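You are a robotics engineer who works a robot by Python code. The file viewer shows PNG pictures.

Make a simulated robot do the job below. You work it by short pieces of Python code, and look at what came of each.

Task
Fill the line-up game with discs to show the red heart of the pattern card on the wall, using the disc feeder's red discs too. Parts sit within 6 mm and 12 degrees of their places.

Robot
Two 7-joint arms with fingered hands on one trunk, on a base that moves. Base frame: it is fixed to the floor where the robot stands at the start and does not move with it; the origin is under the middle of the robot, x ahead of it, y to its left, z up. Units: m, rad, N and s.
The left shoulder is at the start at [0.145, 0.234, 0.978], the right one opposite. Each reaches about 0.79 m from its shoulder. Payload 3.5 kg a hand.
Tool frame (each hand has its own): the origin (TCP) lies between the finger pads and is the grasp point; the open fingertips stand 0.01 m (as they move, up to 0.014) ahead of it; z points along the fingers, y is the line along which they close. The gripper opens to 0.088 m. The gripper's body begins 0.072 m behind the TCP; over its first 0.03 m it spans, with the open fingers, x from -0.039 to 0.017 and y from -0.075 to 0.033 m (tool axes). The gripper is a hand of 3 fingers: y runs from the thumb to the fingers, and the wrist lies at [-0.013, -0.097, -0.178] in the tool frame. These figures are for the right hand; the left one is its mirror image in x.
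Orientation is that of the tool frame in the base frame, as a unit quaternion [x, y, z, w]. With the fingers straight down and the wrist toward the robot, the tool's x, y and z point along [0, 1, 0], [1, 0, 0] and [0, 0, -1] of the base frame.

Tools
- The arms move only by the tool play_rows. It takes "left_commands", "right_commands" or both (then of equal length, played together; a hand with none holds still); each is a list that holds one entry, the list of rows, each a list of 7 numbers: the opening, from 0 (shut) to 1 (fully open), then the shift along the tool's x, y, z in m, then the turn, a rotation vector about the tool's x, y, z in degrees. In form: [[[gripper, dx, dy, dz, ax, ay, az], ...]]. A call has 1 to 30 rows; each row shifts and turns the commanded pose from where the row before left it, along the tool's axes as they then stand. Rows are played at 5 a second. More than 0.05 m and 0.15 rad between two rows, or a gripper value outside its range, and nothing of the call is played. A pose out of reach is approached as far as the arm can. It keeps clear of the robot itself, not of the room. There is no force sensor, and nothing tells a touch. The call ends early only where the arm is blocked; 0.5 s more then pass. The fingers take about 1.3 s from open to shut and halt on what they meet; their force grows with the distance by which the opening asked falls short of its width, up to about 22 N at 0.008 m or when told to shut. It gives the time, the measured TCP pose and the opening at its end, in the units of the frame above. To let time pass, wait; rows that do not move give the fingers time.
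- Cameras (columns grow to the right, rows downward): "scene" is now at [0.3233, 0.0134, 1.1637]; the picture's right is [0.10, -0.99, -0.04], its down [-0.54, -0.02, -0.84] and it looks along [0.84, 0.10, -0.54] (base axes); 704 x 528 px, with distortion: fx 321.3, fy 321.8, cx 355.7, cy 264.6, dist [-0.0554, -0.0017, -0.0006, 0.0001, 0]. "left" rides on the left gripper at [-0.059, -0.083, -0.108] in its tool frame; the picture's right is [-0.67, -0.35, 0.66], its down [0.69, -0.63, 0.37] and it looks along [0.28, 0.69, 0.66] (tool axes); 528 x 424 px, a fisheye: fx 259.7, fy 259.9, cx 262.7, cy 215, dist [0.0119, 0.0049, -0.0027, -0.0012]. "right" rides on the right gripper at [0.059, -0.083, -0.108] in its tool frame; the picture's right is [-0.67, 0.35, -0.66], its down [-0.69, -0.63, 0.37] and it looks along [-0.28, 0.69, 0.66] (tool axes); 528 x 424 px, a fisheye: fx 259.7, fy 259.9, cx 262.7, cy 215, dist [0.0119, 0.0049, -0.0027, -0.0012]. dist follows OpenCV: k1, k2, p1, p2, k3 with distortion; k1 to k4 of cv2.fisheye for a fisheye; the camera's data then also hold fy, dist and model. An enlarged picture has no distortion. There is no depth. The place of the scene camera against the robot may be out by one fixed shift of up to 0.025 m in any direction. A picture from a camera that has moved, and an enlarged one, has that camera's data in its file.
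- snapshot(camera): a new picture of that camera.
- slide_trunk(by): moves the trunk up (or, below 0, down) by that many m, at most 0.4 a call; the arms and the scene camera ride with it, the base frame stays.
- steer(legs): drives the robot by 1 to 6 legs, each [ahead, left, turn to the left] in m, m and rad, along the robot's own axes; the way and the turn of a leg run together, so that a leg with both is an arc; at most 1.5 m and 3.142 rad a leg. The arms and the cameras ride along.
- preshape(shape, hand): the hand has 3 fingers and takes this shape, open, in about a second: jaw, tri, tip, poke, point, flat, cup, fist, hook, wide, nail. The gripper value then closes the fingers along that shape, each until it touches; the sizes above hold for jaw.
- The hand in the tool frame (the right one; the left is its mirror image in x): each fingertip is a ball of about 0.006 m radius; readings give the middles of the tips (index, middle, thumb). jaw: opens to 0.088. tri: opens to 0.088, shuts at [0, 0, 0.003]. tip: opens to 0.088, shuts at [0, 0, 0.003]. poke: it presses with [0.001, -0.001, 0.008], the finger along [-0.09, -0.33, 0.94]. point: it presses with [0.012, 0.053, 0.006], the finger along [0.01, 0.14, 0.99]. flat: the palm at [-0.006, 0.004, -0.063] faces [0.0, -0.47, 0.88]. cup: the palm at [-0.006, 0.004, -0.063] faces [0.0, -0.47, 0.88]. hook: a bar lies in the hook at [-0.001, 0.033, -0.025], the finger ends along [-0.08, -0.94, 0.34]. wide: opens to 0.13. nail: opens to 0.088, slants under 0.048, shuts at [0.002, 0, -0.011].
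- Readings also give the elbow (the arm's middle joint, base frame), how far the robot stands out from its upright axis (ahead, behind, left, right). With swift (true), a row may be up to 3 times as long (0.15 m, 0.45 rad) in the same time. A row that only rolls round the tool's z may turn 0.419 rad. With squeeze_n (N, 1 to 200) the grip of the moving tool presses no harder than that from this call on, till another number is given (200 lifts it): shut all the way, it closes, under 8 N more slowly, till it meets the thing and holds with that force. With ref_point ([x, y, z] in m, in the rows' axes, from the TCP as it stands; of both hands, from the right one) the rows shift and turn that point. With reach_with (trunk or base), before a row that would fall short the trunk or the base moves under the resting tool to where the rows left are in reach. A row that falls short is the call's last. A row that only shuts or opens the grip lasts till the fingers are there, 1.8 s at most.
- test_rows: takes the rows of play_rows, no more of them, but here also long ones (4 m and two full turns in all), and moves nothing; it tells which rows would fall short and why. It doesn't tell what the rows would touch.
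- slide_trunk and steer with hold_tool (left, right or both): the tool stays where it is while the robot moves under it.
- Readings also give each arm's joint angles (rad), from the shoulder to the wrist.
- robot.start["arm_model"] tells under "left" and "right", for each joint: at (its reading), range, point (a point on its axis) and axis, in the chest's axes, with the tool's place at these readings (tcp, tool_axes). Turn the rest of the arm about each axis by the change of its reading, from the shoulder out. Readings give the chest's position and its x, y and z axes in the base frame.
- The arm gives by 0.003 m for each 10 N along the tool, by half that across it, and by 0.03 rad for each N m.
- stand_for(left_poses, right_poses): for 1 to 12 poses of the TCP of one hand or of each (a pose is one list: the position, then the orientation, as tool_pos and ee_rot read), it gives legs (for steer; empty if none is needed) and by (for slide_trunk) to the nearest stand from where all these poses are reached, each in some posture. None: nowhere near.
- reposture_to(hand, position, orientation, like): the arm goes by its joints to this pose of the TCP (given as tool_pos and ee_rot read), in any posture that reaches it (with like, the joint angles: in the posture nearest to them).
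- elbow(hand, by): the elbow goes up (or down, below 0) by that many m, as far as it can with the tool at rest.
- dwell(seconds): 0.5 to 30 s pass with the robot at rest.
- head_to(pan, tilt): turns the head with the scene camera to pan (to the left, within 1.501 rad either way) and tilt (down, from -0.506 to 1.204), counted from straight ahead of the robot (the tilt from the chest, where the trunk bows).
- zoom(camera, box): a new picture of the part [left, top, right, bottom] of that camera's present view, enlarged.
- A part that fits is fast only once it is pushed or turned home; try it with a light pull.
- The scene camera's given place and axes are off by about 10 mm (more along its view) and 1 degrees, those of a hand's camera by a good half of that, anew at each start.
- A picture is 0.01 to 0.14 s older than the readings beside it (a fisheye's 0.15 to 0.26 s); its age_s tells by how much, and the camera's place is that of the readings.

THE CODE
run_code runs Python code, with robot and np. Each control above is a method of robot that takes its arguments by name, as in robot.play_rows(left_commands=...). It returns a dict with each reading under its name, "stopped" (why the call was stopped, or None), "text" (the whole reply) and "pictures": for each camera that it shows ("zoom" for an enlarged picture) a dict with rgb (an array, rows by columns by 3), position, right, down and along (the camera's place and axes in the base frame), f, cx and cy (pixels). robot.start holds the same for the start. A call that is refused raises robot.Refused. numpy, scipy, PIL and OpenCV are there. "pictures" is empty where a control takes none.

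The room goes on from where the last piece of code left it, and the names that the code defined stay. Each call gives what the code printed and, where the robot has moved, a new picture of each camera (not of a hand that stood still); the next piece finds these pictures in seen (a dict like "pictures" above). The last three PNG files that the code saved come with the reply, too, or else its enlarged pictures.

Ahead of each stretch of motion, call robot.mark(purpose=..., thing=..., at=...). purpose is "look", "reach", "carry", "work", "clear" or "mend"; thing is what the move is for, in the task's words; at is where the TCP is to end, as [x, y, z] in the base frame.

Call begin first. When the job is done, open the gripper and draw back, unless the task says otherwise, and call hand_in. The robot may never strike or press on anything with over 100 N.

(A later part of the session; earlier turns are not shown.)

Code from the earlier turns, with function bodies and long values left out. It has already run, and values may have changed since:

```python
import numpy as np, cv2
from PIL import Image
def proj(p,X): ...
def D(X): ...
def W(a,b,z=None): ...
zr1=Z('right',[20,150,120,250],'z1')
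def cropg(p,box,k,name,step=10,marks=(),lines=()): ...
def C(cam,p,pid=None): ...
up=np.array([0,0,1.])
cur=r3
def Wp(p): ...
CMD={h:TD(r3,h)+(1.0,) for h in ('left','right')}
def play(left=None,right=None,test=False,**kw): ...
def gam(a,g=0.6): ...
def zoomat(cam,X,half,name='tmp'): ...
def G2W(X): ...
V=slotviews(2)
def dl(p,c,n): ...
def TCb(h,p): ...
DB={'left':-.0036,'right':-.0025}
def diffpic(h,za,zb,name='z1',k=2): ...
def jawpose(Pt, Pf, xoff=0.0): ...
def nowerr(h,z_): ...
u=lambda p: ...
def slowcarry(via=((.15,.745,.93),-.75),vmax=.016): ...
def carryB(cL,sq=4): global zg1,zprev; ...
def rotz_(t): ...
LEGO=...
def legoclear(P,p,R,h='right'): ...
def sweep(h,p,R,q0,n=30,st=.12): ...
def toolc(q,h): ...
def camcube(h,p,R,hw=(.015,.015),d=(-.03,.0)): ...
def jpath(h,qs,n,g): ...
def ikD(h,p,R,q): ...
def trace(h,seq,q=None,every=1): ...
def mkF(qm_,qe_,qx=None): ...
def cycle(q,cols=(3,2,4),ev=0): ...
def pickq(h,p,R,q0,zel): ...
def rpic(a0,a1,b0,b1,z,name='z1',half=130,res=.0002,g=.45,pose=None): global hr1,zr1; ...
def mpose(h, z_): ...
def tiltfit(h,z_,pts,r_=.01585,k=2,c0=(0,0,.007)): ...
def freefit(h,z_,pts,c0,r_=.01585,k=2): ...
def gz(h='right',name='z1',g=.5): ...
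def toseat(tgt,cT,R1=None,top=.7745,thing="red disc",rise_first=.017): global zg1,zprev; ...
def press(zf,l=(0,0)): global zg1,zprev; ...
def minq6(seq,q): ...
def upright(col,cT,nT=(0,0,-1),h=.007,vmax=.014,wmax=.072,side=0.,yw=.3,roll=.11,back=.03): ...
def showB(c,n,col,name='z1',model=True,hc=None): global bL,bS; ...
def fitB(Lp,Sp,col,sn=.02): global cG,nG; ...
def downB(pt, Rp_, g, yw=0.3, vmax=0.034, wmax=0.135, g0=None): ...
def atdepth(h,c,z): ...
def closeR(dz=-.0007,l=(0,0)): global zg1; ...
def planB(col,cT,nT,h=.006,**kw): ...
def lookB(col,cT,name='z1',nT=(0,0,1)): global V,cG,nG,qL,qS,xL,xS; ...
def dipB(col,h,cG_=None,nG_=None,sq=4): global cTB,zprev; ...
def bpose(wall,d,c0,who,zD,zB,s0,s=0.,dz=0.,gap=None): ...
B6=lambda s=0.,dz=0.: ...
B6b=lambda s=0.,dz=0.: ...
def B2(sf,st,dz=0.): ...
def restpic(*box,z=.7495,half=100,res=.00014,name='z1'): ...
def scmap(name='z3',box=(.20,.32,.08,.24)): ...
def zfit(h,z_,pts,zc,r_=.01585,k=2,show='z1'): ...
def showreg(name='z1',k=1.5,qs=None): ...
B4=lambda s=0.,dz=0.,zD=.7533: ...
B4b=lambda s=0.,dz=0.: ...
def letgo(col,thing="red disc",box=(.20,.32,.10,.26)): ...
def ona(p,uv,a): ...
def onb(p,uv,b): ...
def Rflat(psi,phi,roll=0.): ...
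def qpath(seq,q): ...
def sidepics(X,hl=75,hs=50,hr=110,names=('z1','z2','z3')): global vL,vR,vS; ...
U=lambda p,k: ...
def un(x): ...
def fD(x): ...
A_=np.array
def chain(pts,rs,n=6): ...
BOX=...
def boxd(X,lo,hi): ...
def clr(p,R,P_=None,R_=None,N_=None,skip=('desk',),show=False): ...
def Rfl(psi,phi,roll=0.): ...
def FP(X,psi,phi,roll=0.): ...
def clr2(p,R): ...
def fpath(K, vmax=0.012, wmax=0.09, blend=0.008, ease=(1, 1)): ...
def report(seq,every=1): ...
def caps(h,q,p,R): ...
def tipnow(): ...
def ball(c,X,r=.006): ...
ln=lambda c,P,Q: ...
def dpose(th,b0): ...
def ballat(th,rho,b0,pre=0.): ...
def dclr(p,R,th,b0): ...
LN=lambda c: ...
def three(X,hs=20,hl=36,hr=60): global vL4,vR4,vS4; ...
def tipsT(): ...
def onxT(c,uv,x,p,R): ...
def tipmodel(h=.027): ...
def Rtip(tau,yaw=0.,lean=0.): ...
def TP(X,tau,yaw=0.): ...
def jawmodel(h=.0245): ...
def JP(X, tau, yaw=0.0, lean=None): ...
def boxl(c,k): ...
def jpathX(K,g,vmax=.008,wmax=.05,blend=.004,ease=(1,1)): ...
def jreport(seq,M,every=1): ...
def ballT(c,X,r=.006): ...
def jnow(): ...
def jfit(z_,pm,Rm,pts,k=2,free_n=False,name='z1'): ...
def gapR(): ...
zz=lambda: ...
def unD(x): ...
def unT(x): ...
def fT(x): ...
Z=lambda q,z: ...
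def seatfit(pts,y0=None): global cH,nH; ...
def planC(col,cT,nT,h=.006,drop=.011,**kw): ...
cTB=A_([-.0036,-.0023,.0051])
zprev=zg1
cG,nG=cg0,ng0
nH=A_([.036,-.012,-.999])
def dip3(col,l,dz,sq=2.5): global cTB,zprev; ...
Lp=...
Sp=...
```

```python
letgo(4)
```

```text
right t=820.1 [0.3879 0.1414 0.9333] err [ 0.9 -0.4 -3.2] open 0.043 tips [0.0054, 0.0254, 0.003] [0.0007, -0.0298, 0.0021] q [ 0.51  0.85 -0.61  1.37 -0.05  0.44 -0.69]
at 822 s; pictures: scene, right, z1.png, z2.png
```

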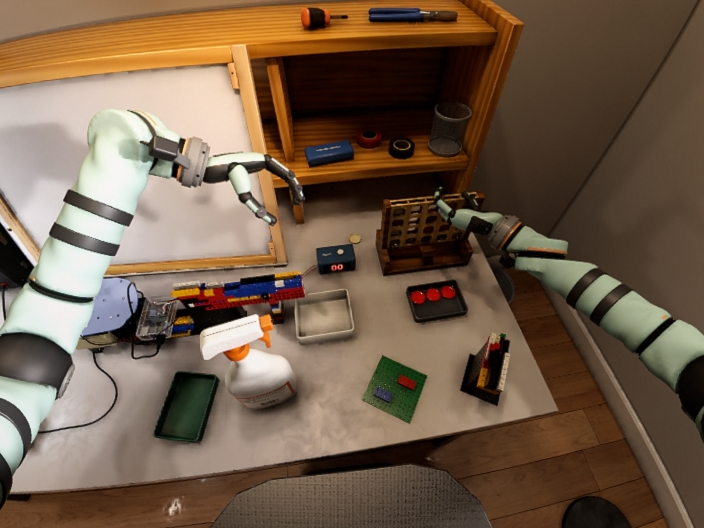

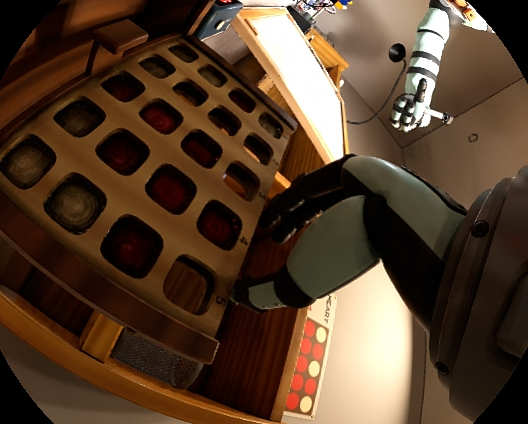

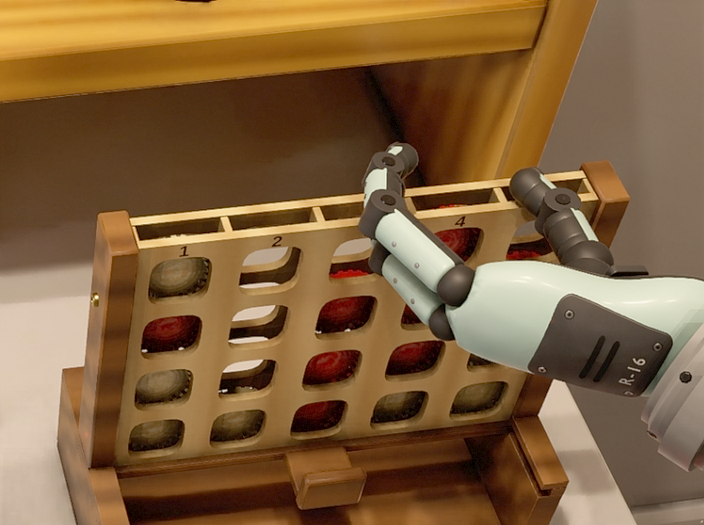

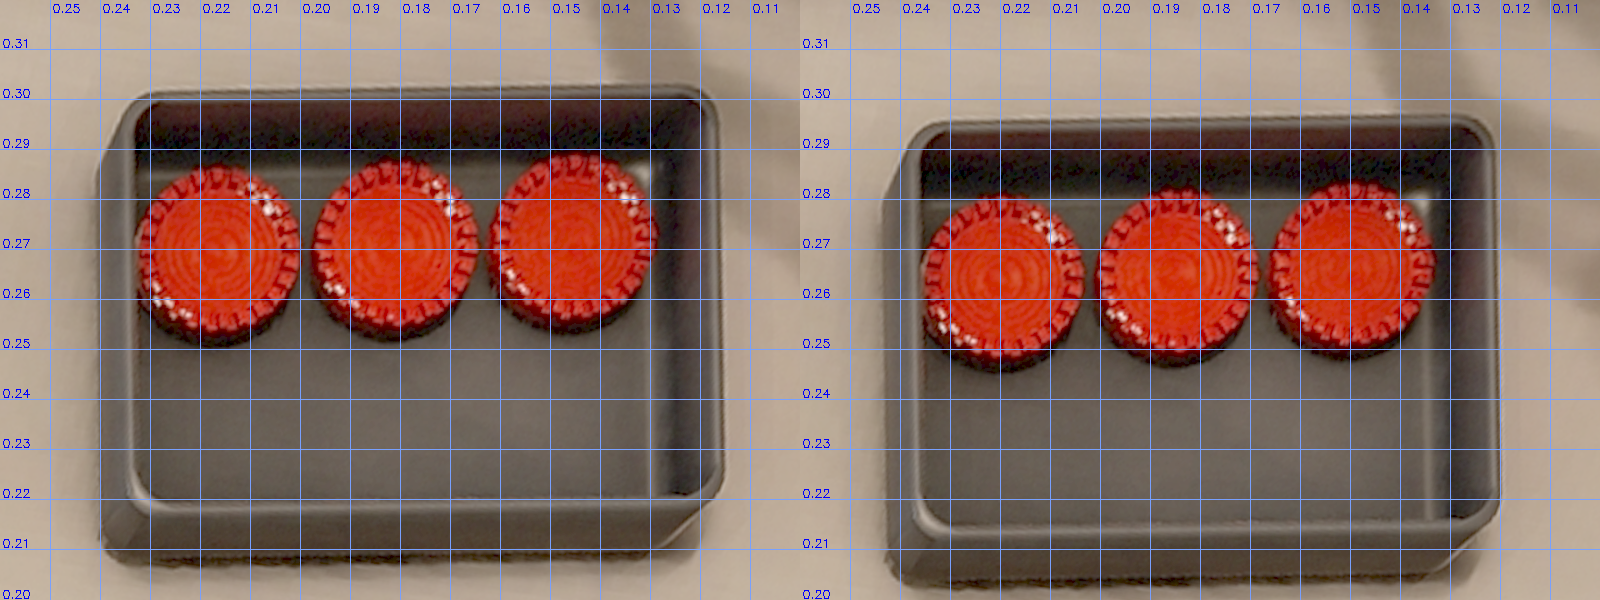

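```python
def swp(yaw,dz=0.,db=0.,span=.0425,Pf=(.2657,.2195),zF=.7542,zT=.7536):
    F=A_([Pf[0],Pf[1]+db,zF+dz]); T_=F-span*A_([-np.sin(yaw),np.cos(yaw),0]); T_[2]=zT+dz
    return jawpose(T_,F,-.002)
BOXs=dict(BOX); BOX.pop('btray')
BOX['tfar']=((.2935,.121,.74),(.297,.239,.7595)); BOX['tnear']=((.213,.121,.74),(.2165,.239,.7595)); BOX['tleft']=((.213,.235,.74),(.297,.239,.7595)); BOX['tright']=((.213,.120,.74),(.297,.1235,.7595))
for yaw in (.22,0,-.3,-.54):
    p,R,g=swp(yaw); print(yaw,np.round(p,4),round(g,3),'thumb',np.round(p+R@A_([0,-.0212,.003]),4),end=''); clr(p,R,*jawmodel(.0212),show=True)
ph,Rh,gh=swp(.22,dz=.012)
for yw in (.3,.4): seq=downB(ph,Rh,gh,yw)
seq=downB(ph,Rh,gh,.3); qs=qpath(seq,A_(cur['right_joint angles']))[-1]
trace('right',[swp(y) for y in np.linspace(.22,-.54,10)],qs,3)
for s_ in seq: print(np.round(s_[0],3),end=''); clr(s_[0],s_[1],*jawmodel(.026),show=True)
```

```text
0.22 [0.2684 0.1983 0.7569] 0.341 thumb [0.273  0.1776 0.7536]    tleft 2.8(middle), tfar 11.7(thumb), desk 16.2(thumb), tnear 33.8(index), postR 36.5(wrist)
0 [0.2637 0.1982 0.7569] 0.341 thumb [0.2637 0.1771 0.7536]    tleft 4.1(index), tfar 12.9(middle), desk 16.2(thumb), tnear 35.0(index), tright 36.3(thumb)
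-0.3 [0.2575 0.1997 0.7569] 0.341 thumb [0.2512 0.1795 0.7536]    tleft 2.4(index), tfar 12.1(middle), desk 16.2(thumb), lego 22.9(cam), tnear 24.8(thumb)
-0.54 [0.253  0.2023 0.7569] 0.341 thumb [0.2422 0.1841 0.7536]    tleft 1.4(index), tfar 11.8(middle), lego 14.3(cam), tnear 14.5(thumb), desk 16.2(thumb)
min q6 0.35 right 16 rows lego 0.070 margin 0.43 dq 0.20 err 0.0001 [ 1.38  0.69 -2.13  0.94 -0.43  1.08  0.73] elbow [0.1  0.07 1.14]
min q6 0.38 right 17 rows lego 0.070 margin 0.49 dq 0.18 err 0.0001 [ 1.35  0.7  -2.07  0.94 -0.51  1.09  0.76] elbow [0.09 0.07 1.14]
min q6 0.35 right 16 rows lego 0.070 margin 0.43 dq 0.20 err 0.0001 [ 1.38  0.69 -2.13  0.94 -0.43  1.08  0.73] elbow [0.1  0.07 1.14]
0 [0.268 0.198 0.757] z [-0.    0.01 -1.  ] y [-0.22  0.98  0.01] [ 1.34  0.66 -2.13  0.89 -0.43  1.1   0.71] elb [0.1  0.08 1.13] lego 0.068 bot 0.314
3 [0.263 0.198 0.757] z [ 0.    0.01 -1.  ] y [0.03 1.   0.01] [ 1.35  0.77 -2.11  1.1  -0.3   0.8   0.93] elb [0.09 0.05 1.15] lego 0.039 bot 0.312
6 [0.258 0.2   0.757] z [ 0.    0.01 -1.  ] y [0.28 0.96 0.01] [ 1.35  0.85 -2.09  1.28 -0.16  0.5   1.13] elb [0.08 0.03 1.16] lego 0.016 bot 0.307
9 [0.253 0.202 0.757] z [ 0.01  0.01 -1.  ] y [0.51 0.86 0.01] [ 1.34  0.91 -2.07  1.44 -0.01  0.2   1.31] elb [0.07 0.01 1.16] lego 0.009 bot 0.299
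right 10 rows lego 0.009 margin 0.44 dq 0.10 err 0.0000 [ 1.34  0.91 -2.07  1.44 -0.01  0.2   1.31] elbow [0.07 0.01 1.16]
[0.376 0.142 0.938]    frame 8.8(thumb), postR 25.2(thumb), lego 84.9(wrist), postL 87.1(index), cheekR 103.7(cam)
[0.357 0.144 0.936]    frame 22.5(thumb), postR 36.5(thumb), lego 85.1(wrist), postL 90.5(index), tright 110.6(cam)
[0.347 0.148 0.929]    frame 29.1(thumb), postR 44.3(thumb), lego 89.6(cam), postL 92.0(index), tab 116.3(index)
[0.338 0.152 0.92 ]    frame 36.1(thumb), postR 52.2(thumb), postL 91.1(middle), lego 91.7(cam), tab 107.8(index)
[0.33  0.156 0.912]    frame 43.3(thumb), postR 60.2(thumb), postL 91.0(middle), lego 96.0(cam), tab 100.8(index)
[0.321 0.16  0.904]    frame 50.5(thumb), postR 68.0(thumb), postL 92.2(middle), tab 95.6(index), lego 101.7(cam)
[0.313 0.165 0.895]    frame 57.8(thumb), postR 75.1(thumb), tab 90.3(thumb), postL 94.7(middle), stem 101.8(thumb)
[0.305 0.169 0.886]    frame 65.1(thumb), postR 82.0(thumb), tab 83.6(thumb), stem 94.9(thumb), postL 98.1(middle)
[0.298 0.173 0.875]    frame 71.9(thumb), tab 75.8(thumb), stem 86.5(thumb), postR 89.1(thumb), postL 100.0(middle)
[0.292 0.178 0.861]    tab 68.4(thumb), stem 78.1(thumb), frame 78.6(thumb), tfar 91.0(index), tleft 95.7(index)
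[0.286 0.183 0.847]    tab 64.0(thumb), stem 72.3(thumb), tfar 77.5(thumb), tleft 81.5(index), tright 84.9(thumb)
[0.281 0.188 0.834]    tab 63.3(thumb), tfar 63.9(thumb), tleft 67.4(index), stem 69.5(thumb), tright 74.5(thumb)
[0.275 0.193 0.82 ]    tfar 51.3(thumb), tleft 53.2(index), tright 65.7(thumb), tab 65.8(thumb), tnear 68.2(index)
[0.27  0.197 0.804]    tleft 36.5(middle), tfar 37.8(thumb), tnear 53.4(index), postR 55.1(wrist), tright 57.0(thumb)
[0.268 0.198 0.78 ]    tleft 12.8(middle), tfar 19.2(thumb), tnear 38.7(index), desk 39.1(thumb), postR 41.3(wrist)
[0.268 0.198 0.769]    tleft 4.5(middle), tfar 13.9(thumb), desk 28.2(thumb), tnear 35.7(index), tright 38.3(thumb)
at 822 s; pictures: none, as the robot has not moved
```

```python
print(LEGO)
z_=zoomat('scene',W(.09,.16,.82),50); q_=C('scene',z_)
L=[]
for c,d_,r in LEGO:
    L.append(proj(q_,np.array([W(*c),W(*d_)])))
Image.fromarray(cropg(dict(rgb=gam(z_['rgb'],.6)),(0,0,704,528),1.5,None,lines=L)).save('z1.png')
z2_=zoomat('left',W(.09,.16,.82),60); q2=C('left',z2_)
Image.fromarray(cropg(dict(rgb=gam(z2_['rgb'],.6)),(0,0,528,528),1.8,None,lines=[proj(q2,np.array([W(*c),W(*d_)])) for c,d_,r in LEGO])).save('z2.png')
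```

```text
[(array([0.035, 0.165, 0.852]), array([0.115, 0.125, 0.845]), 0.02), (array([0.045, 0.18 , 0.83 ]), array([0.115, 0.135, 0.83 ]), 0.015)]
at 825 s; pictures: z1.png, z2.png
```

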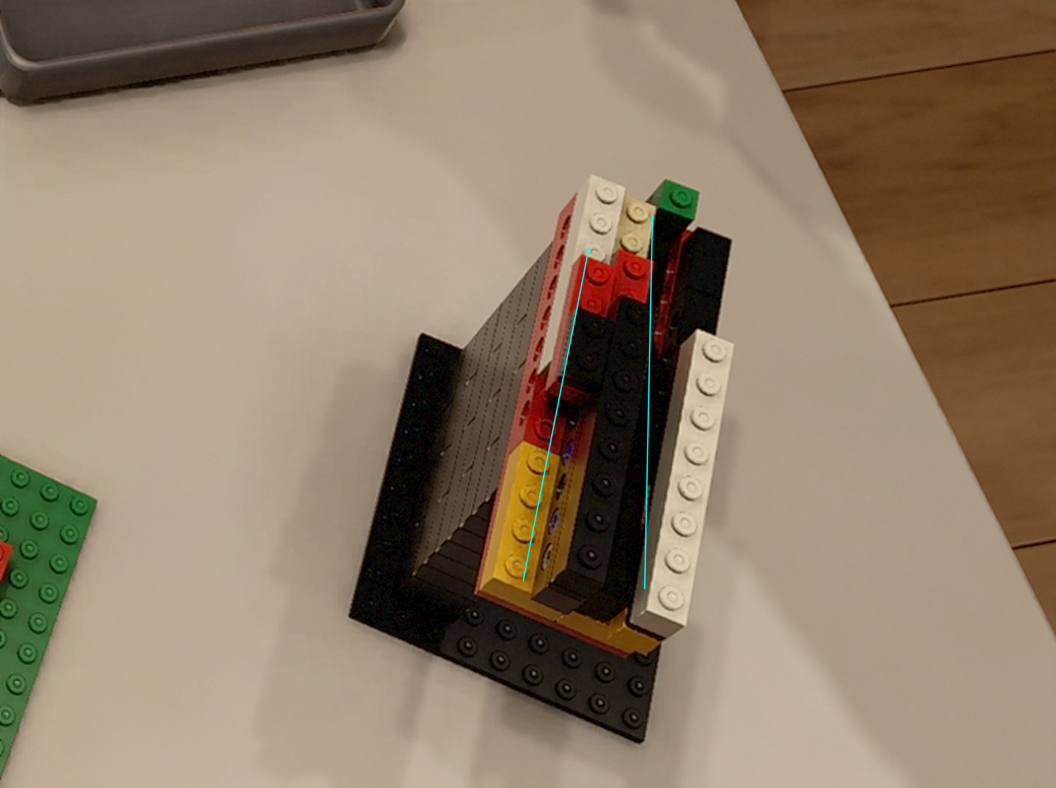

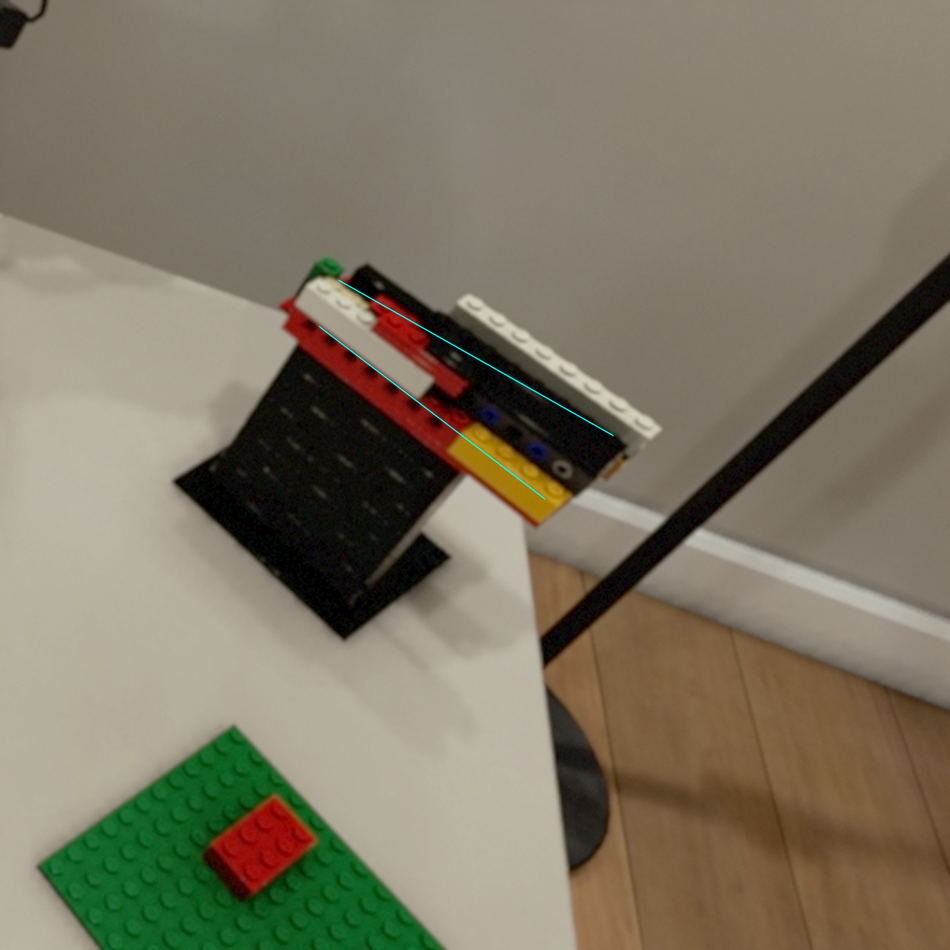

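```python
SW=dict(span=.0412,Pf=(.2657,.2180))
ph,Rh,gh=swp(.22,dz=.012,**SW)
robot.mark(purpose="reach", thing="red discs in the black tray", at=Wp(ph-up*.012))
seq=downB(ph,Rh,gh,.35); seq[0]=(seq[0][0]+up*.002,seq[0][1],.46); seq[1]=(seq[1][0]+up*.002,seq[1][1],gh)
play(right=seq,squeeze_n=12)
rpic(.225,.305,.15,.25,.7495,half=90,res=.00013); print(cur['right_fingertips'],nowerr('right',zr1))
```

```text
min q6 0.37 right 16 rows lego 0.070 margin 0.46 dq 0.20 err 0.0001 [ 1.36  0.7  -2.1   0.94 -0.47  1.09  0.74] elbow [0.1  0.07 1.14]
right t=829.0 [0.2708 0.1967 0.7687] err [ 2.5 -0.8 -0.2] open 0.0274 tips [0.0051, 0.0193, 0.003] [-0.0004, -0.021, 0.003] q [ 1.36  0.7  -2.08  0.92 -0.5   1.11  0.74]
pose err [ 2.4 -1.6 -1.1]
[[0.0051, 0.0193, 0.003], [-0.0097, 0.0199, 0.0033], [-0.0004, -0.021, 0.003]] (array([ 2.3, -2.4, -2. ]), array([ 0.0003, -0.0005,  0.0086]))
at 829 s; pictures: scene, right, z1.png
```

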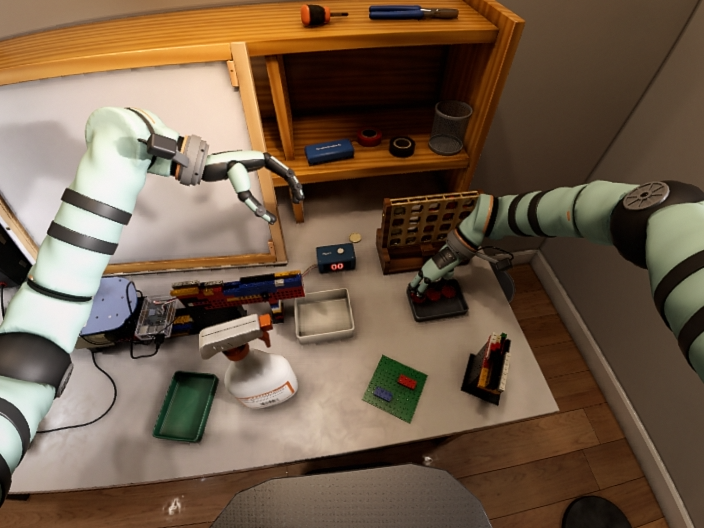

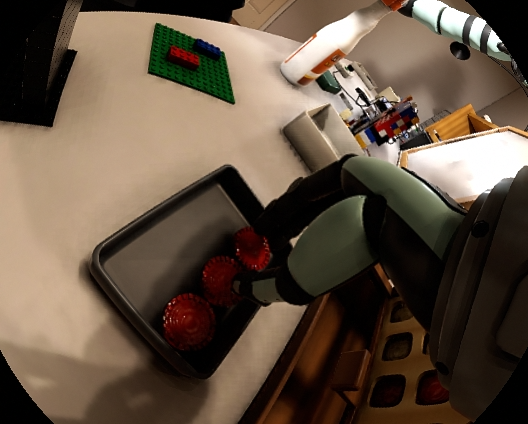

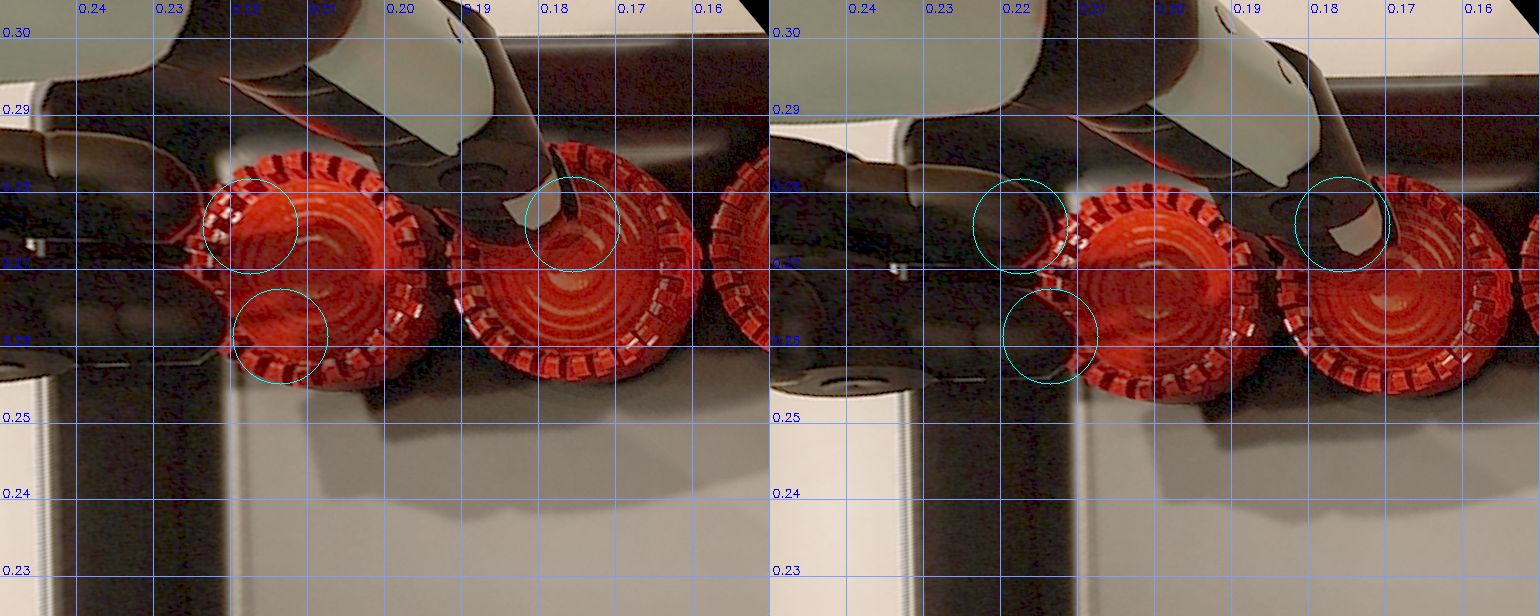

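```python
zg0=zoomat('right',W(.27,.19,.7495),62); Image.fromarray(cropg(dict(rgb=gam(zg0['rgb'],.42)),(0,0,528,528),2,None)).save('z1.png'); scmap('z2',(.20,.32,.10,.26))
zl=zoomat('left',W(.27,.2,.755),26); Image.fromarray(cv2.resize(gam(zl['rgb'],.5),None,fx=2,fy=2,interpolation=cv2.INTER_CUBIC)).save('z3.png')
print({k:cur[k] for k in cur if 'chest' in k or 'trunk' in k})
```

```text
{'trunk travel left (down, up)': [-0.275, 0.18], 'chest position': [0.8097, -0.5617, 1.198], 'chest axes': [[0.8357, 0.5415, -0.0917], [-0.5438, 0.8392, 0.0003], [0.0771, 0.0496, 0.9958]]}
at 829 s; pictures: z1.png, z2.png, z3.png
```

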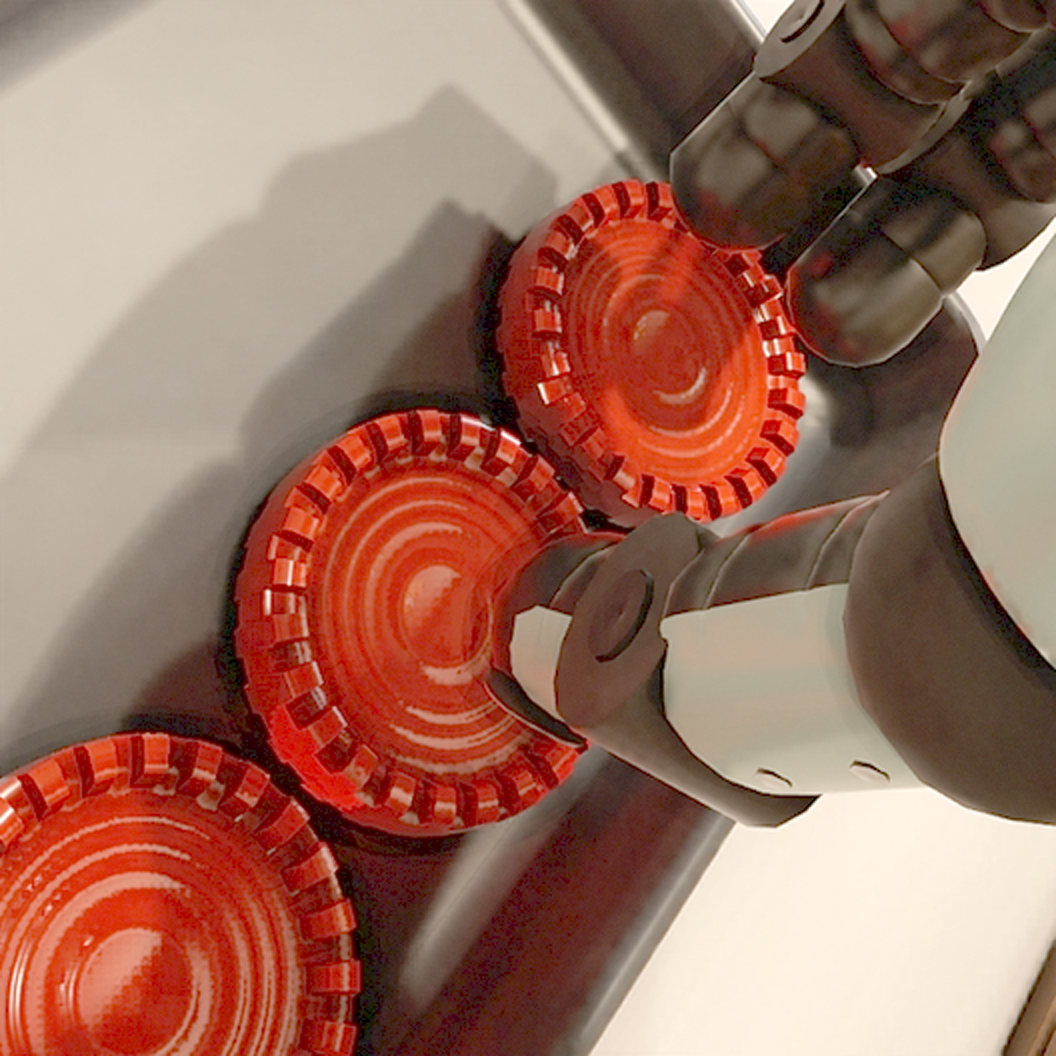

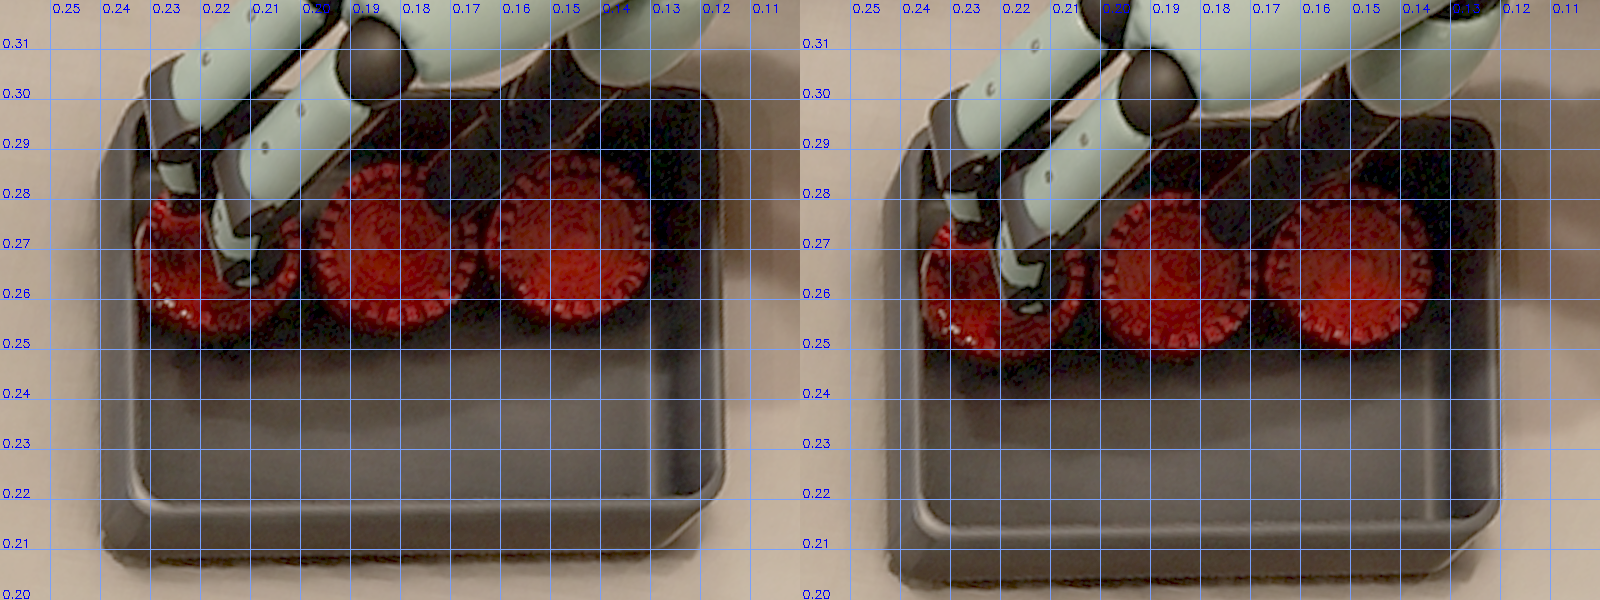

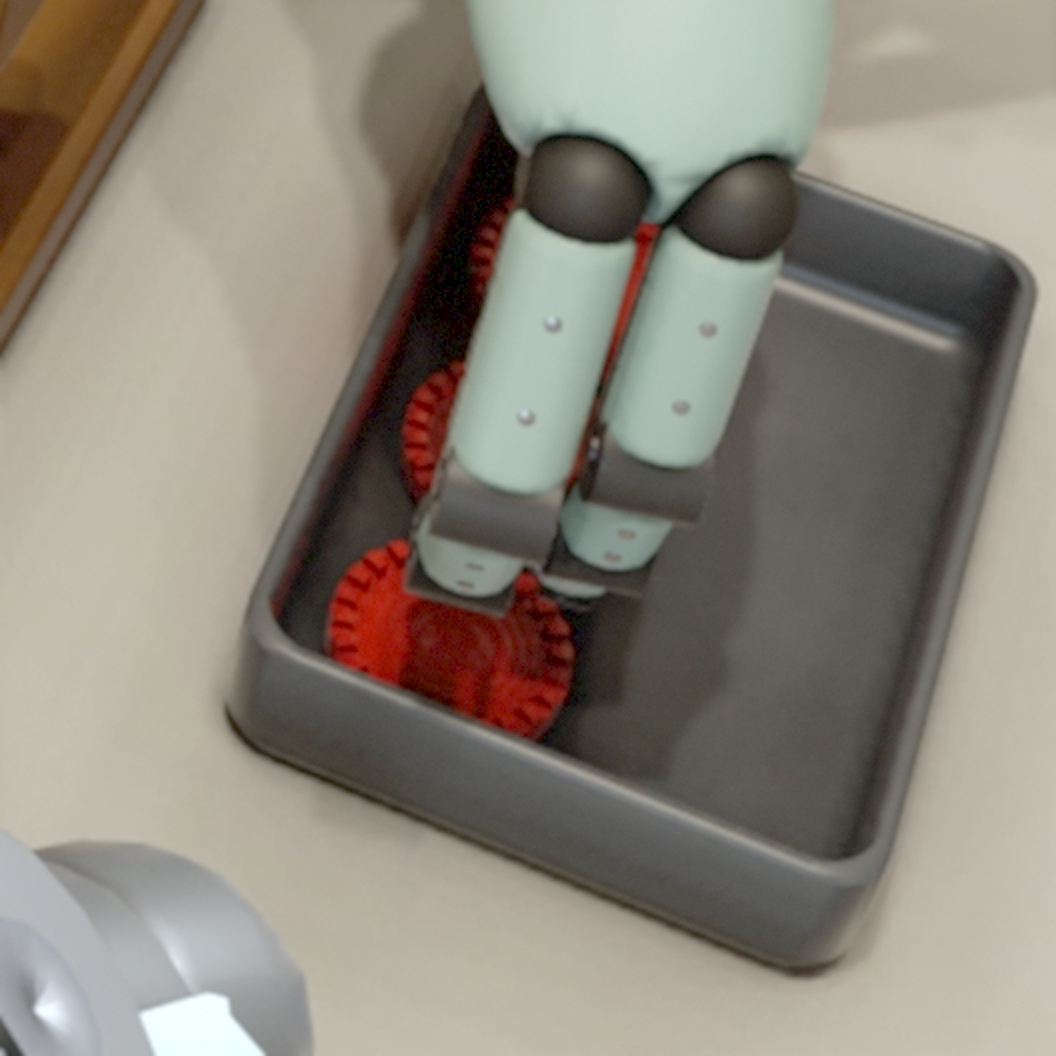

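```python
p1=[(592,191),(622,181),(660,183),(760,252),(778,280),(792,318),(802,358),(805,395),(799,432),(788,465),(770,490),(745,508),(712,519),(680,517),(645,506),(612,488),(580,455),(560,425),(543,400),(534,330),(534,288),(543,250),(565,212)]
p2=[(380,416),(420,408),(465,415),(510,432),(550,460),(578,495),(345,432),(315,462),(292,492),(277,535),(266,595),(272,640),(287,685),(308,735),(340,780),(390,812),(440,824),(490,824),(535,805),(570,778)]
c1,n1=tiltfit('right',zg0,p1,c0=(0,.015,.02)); c2,n2=tiltfit('right',zg0,p2,c0=(0,-.02,.02))
zfit('right',zg0,p1,.7467,show=None); zfit('right',zg0,p2,.7467,show=None)
q_=TCb('right',zg0); t=A_(cur['right_fingertips'])
Image.fromarray(cropg(dict(rgb=gam(zg0['rgb'],.5)),(0,0,528,528),2,None,lines=dl(q_,c1,n1)+dl(q_,c2,n2)+[ballT(q_,x) for x in t])).save('z1.png'); print(DB)
```

```text
level fit [-5.09 17.6  25.66] rms 1.10 desk [0.2716 0.2153 0.7433]
level fit [  2.29 -17.19  24.32] rms 0.96 desk [0.2724 0.1798 0.7441]
fixed-depth fit [-3.27 15.06 22.39] rms 2.13 desk [0.2703 0.2116 0.7456]
fixed-depth fit [  2.99 -18.16  22.39] rms 1.54 desk [0.2718 0.1778 0.7451]
{'left': -0.0036, 'right': -0.0025}
at 829 s; pictures: z1.png
```

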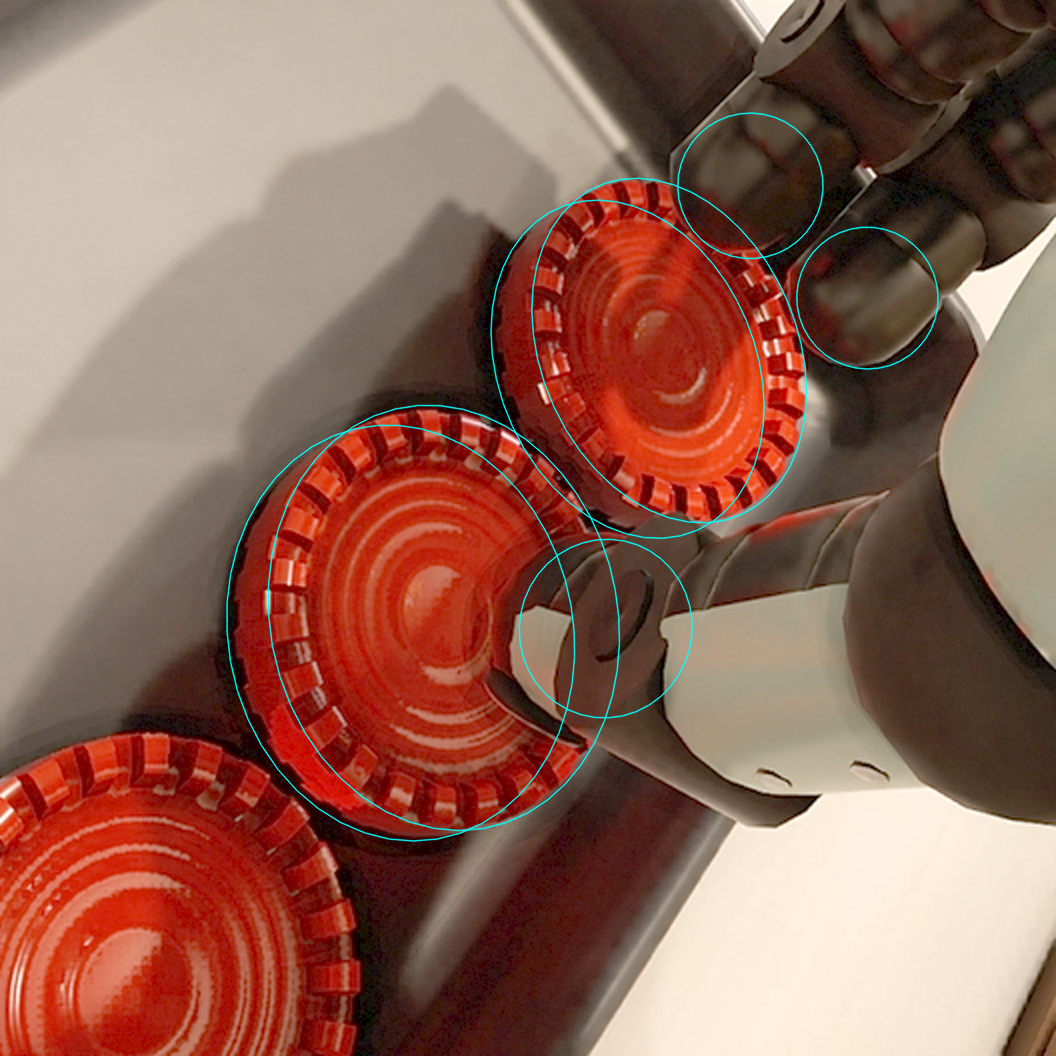

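```python
robot.mark(purpose="work", thing="red disc, slid out of the row to where the fingers fit round it", at=Wp(swp(-.56,dz=-.0015,**SW)[0]))
seq=[swp(.22,dz=z,**SW) for z in (.009,.004,.0003,-.0015)]
play(right=seq,squeeze_n=12)
zg0=zoomat('right',W(.27,.19,.7495),62); Image.fromarray(cropg(dict(rgb=gam(zg0['rgb'],.42)),(0,0,528,528),2,None)).save('z1.png'); print(cur['right_fingertips'],nowerr('right',zg0))
```

```text
right t=830.2 [0.2697 0.1976 0.7595] err [1.4 0.1 4.1] open 0.0286 tips [0.0051, 0.0193, 0.003] [0.0005, -0.0209, 0.0024] q [ 1.34  0.67 -2.08  0.86 -0.5   1.13  0.72]
[[0.0051, 0.0193, 0.003], [-0.0091, 0.0198, 0.0025], [0.0005, -0.0209, 0.0024]] (array([ 2.5, -1.3,  4.1]), array([-0.0052, -0.0041,  0.0066]))
at 830 s; pictures: scene, right, z1.png
```

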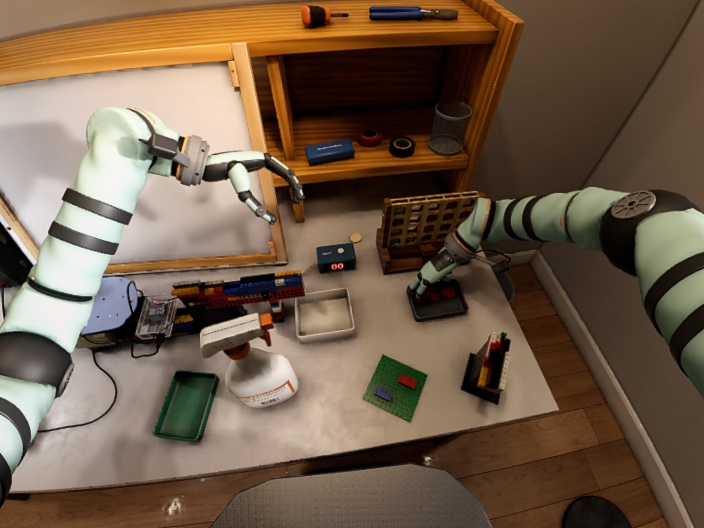

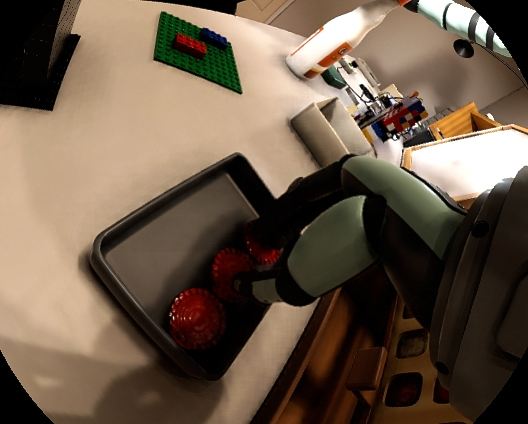

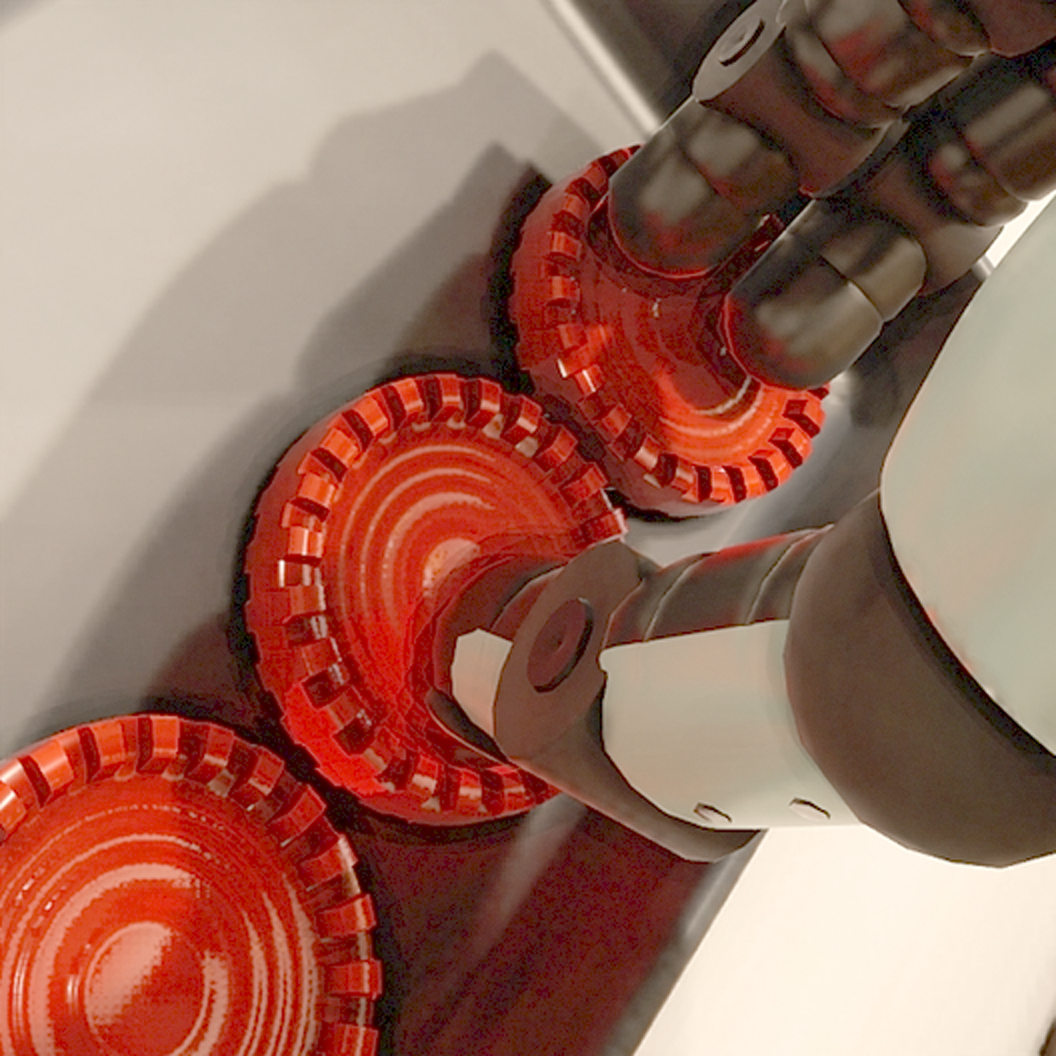

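```python
s_=np.linspace(0,1,12)[1:]; s_=np.cumsum([.3,.7,1,1,1,1,1,1,1,.7,.3]); s_=s_/s_[-1]
seq=[swp(.22-.77*f,dz=.0009,db=-.001*f,**SW) for f in s_]
play(right=seq,squeeze_n=12)
rpic(.21,.305,.14,.25,.7495,half=100,res=.00014); scmap('z2',(.20,.32,.10,.26)); print(cur['right_fingertips'],nowerr('right',zr1))
```

```text
right t=833.0 [0.2537 0.1999 0.7609] err [ 0.5 -0.6  3.1] open 0.0286 tips [0.0051, 0.0193, 0.003] [0.0009, -0.0217, 0.0018] q [ 1.35  0.91 -2.08  1.42 -0.05  0.22  1.35]
pose err [ 1.6 -1.3  2.4]
[[0.0051, 0.0193, 0.003], [-0.0091, 0.0198, 0.0025], [0.0009, -0.0217, 0.0018]] (array([ 2.7, -2. ,  1.7]), array([-0.0069,  0.0038,  0.0086]))
at 835 s; pictures: scene, right, z1.png, z2.png
```

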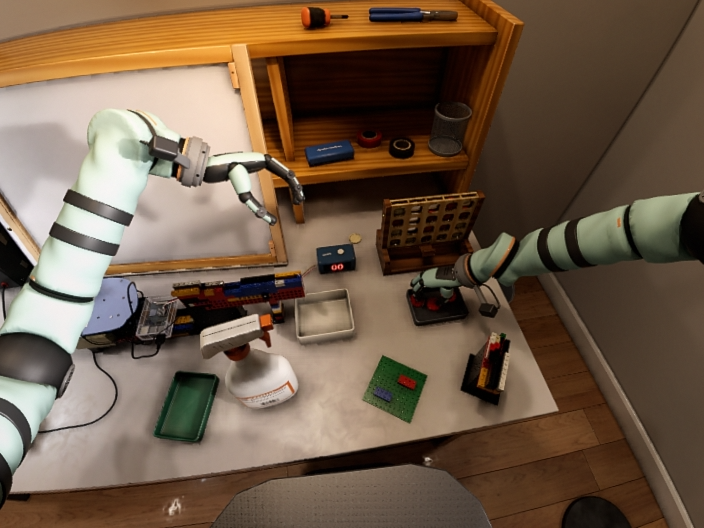

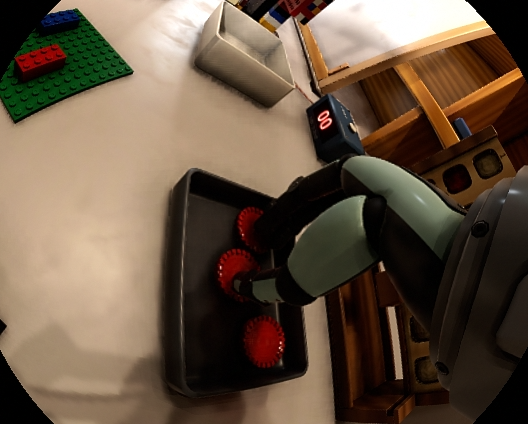

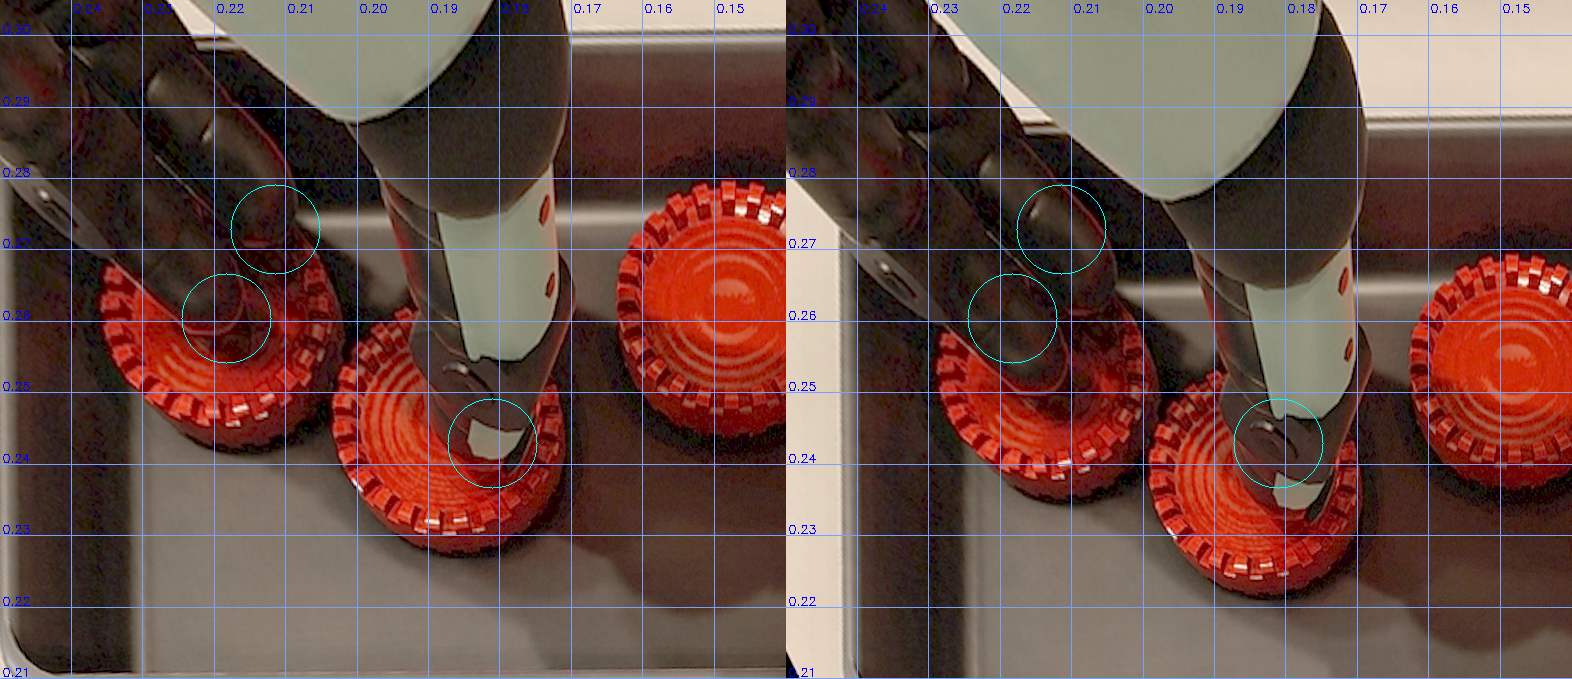

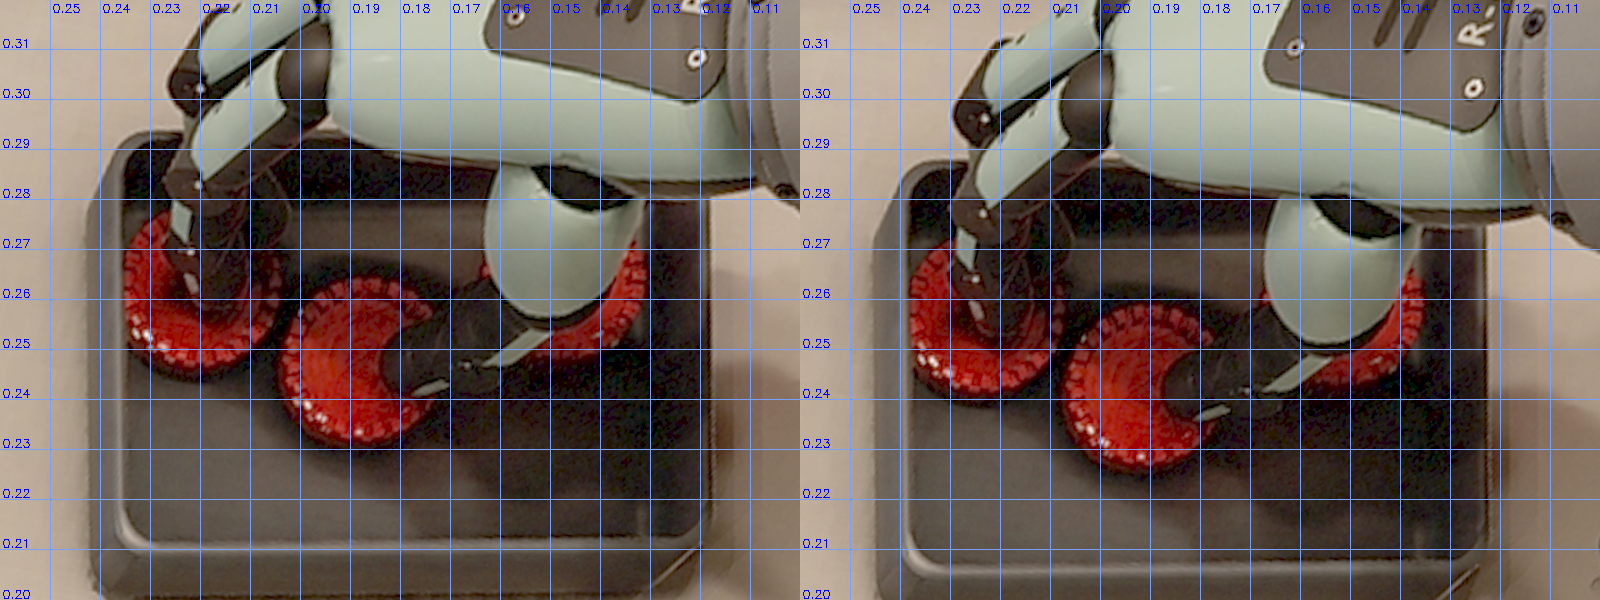

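```python
p,R,g=CMD['right']; T0=p+R@A_([-.002,-.0206,.003]); print(T0)
def swt(f,zT=.7558,zF=.7590):
    yaw=-.55+.50*f; T_=A_([T0[0]-.0090*f,T0[1]-.0130*f,zT]); F=T_+.0411*A_([-np.sin(yaw),np.cos(yaw),0]); F[2]=zF
    P_,R_,_=jawpose(T_,F,-.002); return P_,R_,g
s_=np.cumsum([.25,.7,1,1,1,1,.8,.35]); s_=s_/s_[-1]
seq=[swt(f) for f in s_]; seq[0]=swt(s_[0],.7553,.7572)
robot.mark(purpose="work", thing="red disc, slid out of the row to where the fingers fit round it", at=Wp(seq[-1][0]))
play(right=seq,squeeze_n=12)
rpic(.20,.295,.135,.245,.7495,half=100,res=.00014); scmap('z2',(.19,.31,.10,.26)); print(cur['right_fingertips'],nowerr('right',zr1))
```

```text
[0.2442 0.1819 0.7545]
right t=837.2 [0.2343 0.187  0.7593] err [ 0.2 -2.3 -1.1] open 0.03 tips [0.0051, 0.0208, 0.0024] [0.0001, -0.0231, 0.0034] q [ 1.28  0.89 -2.    1.23 -0.35  0.77  0.91]
pose err [ 0.8 -2.2 -1.1]
[[0.0051, 0.0208, 0.0024], [-0.0092, 0.0213, 0.0034], [0.0001, -0.0231, 0.0034]] (array([ 1.5, -2.1, -1.2]), array([-0.0015, -0.0016,  0.002 ]))
at 837 s; pictures: scene, right, z1.png, z2.png
```

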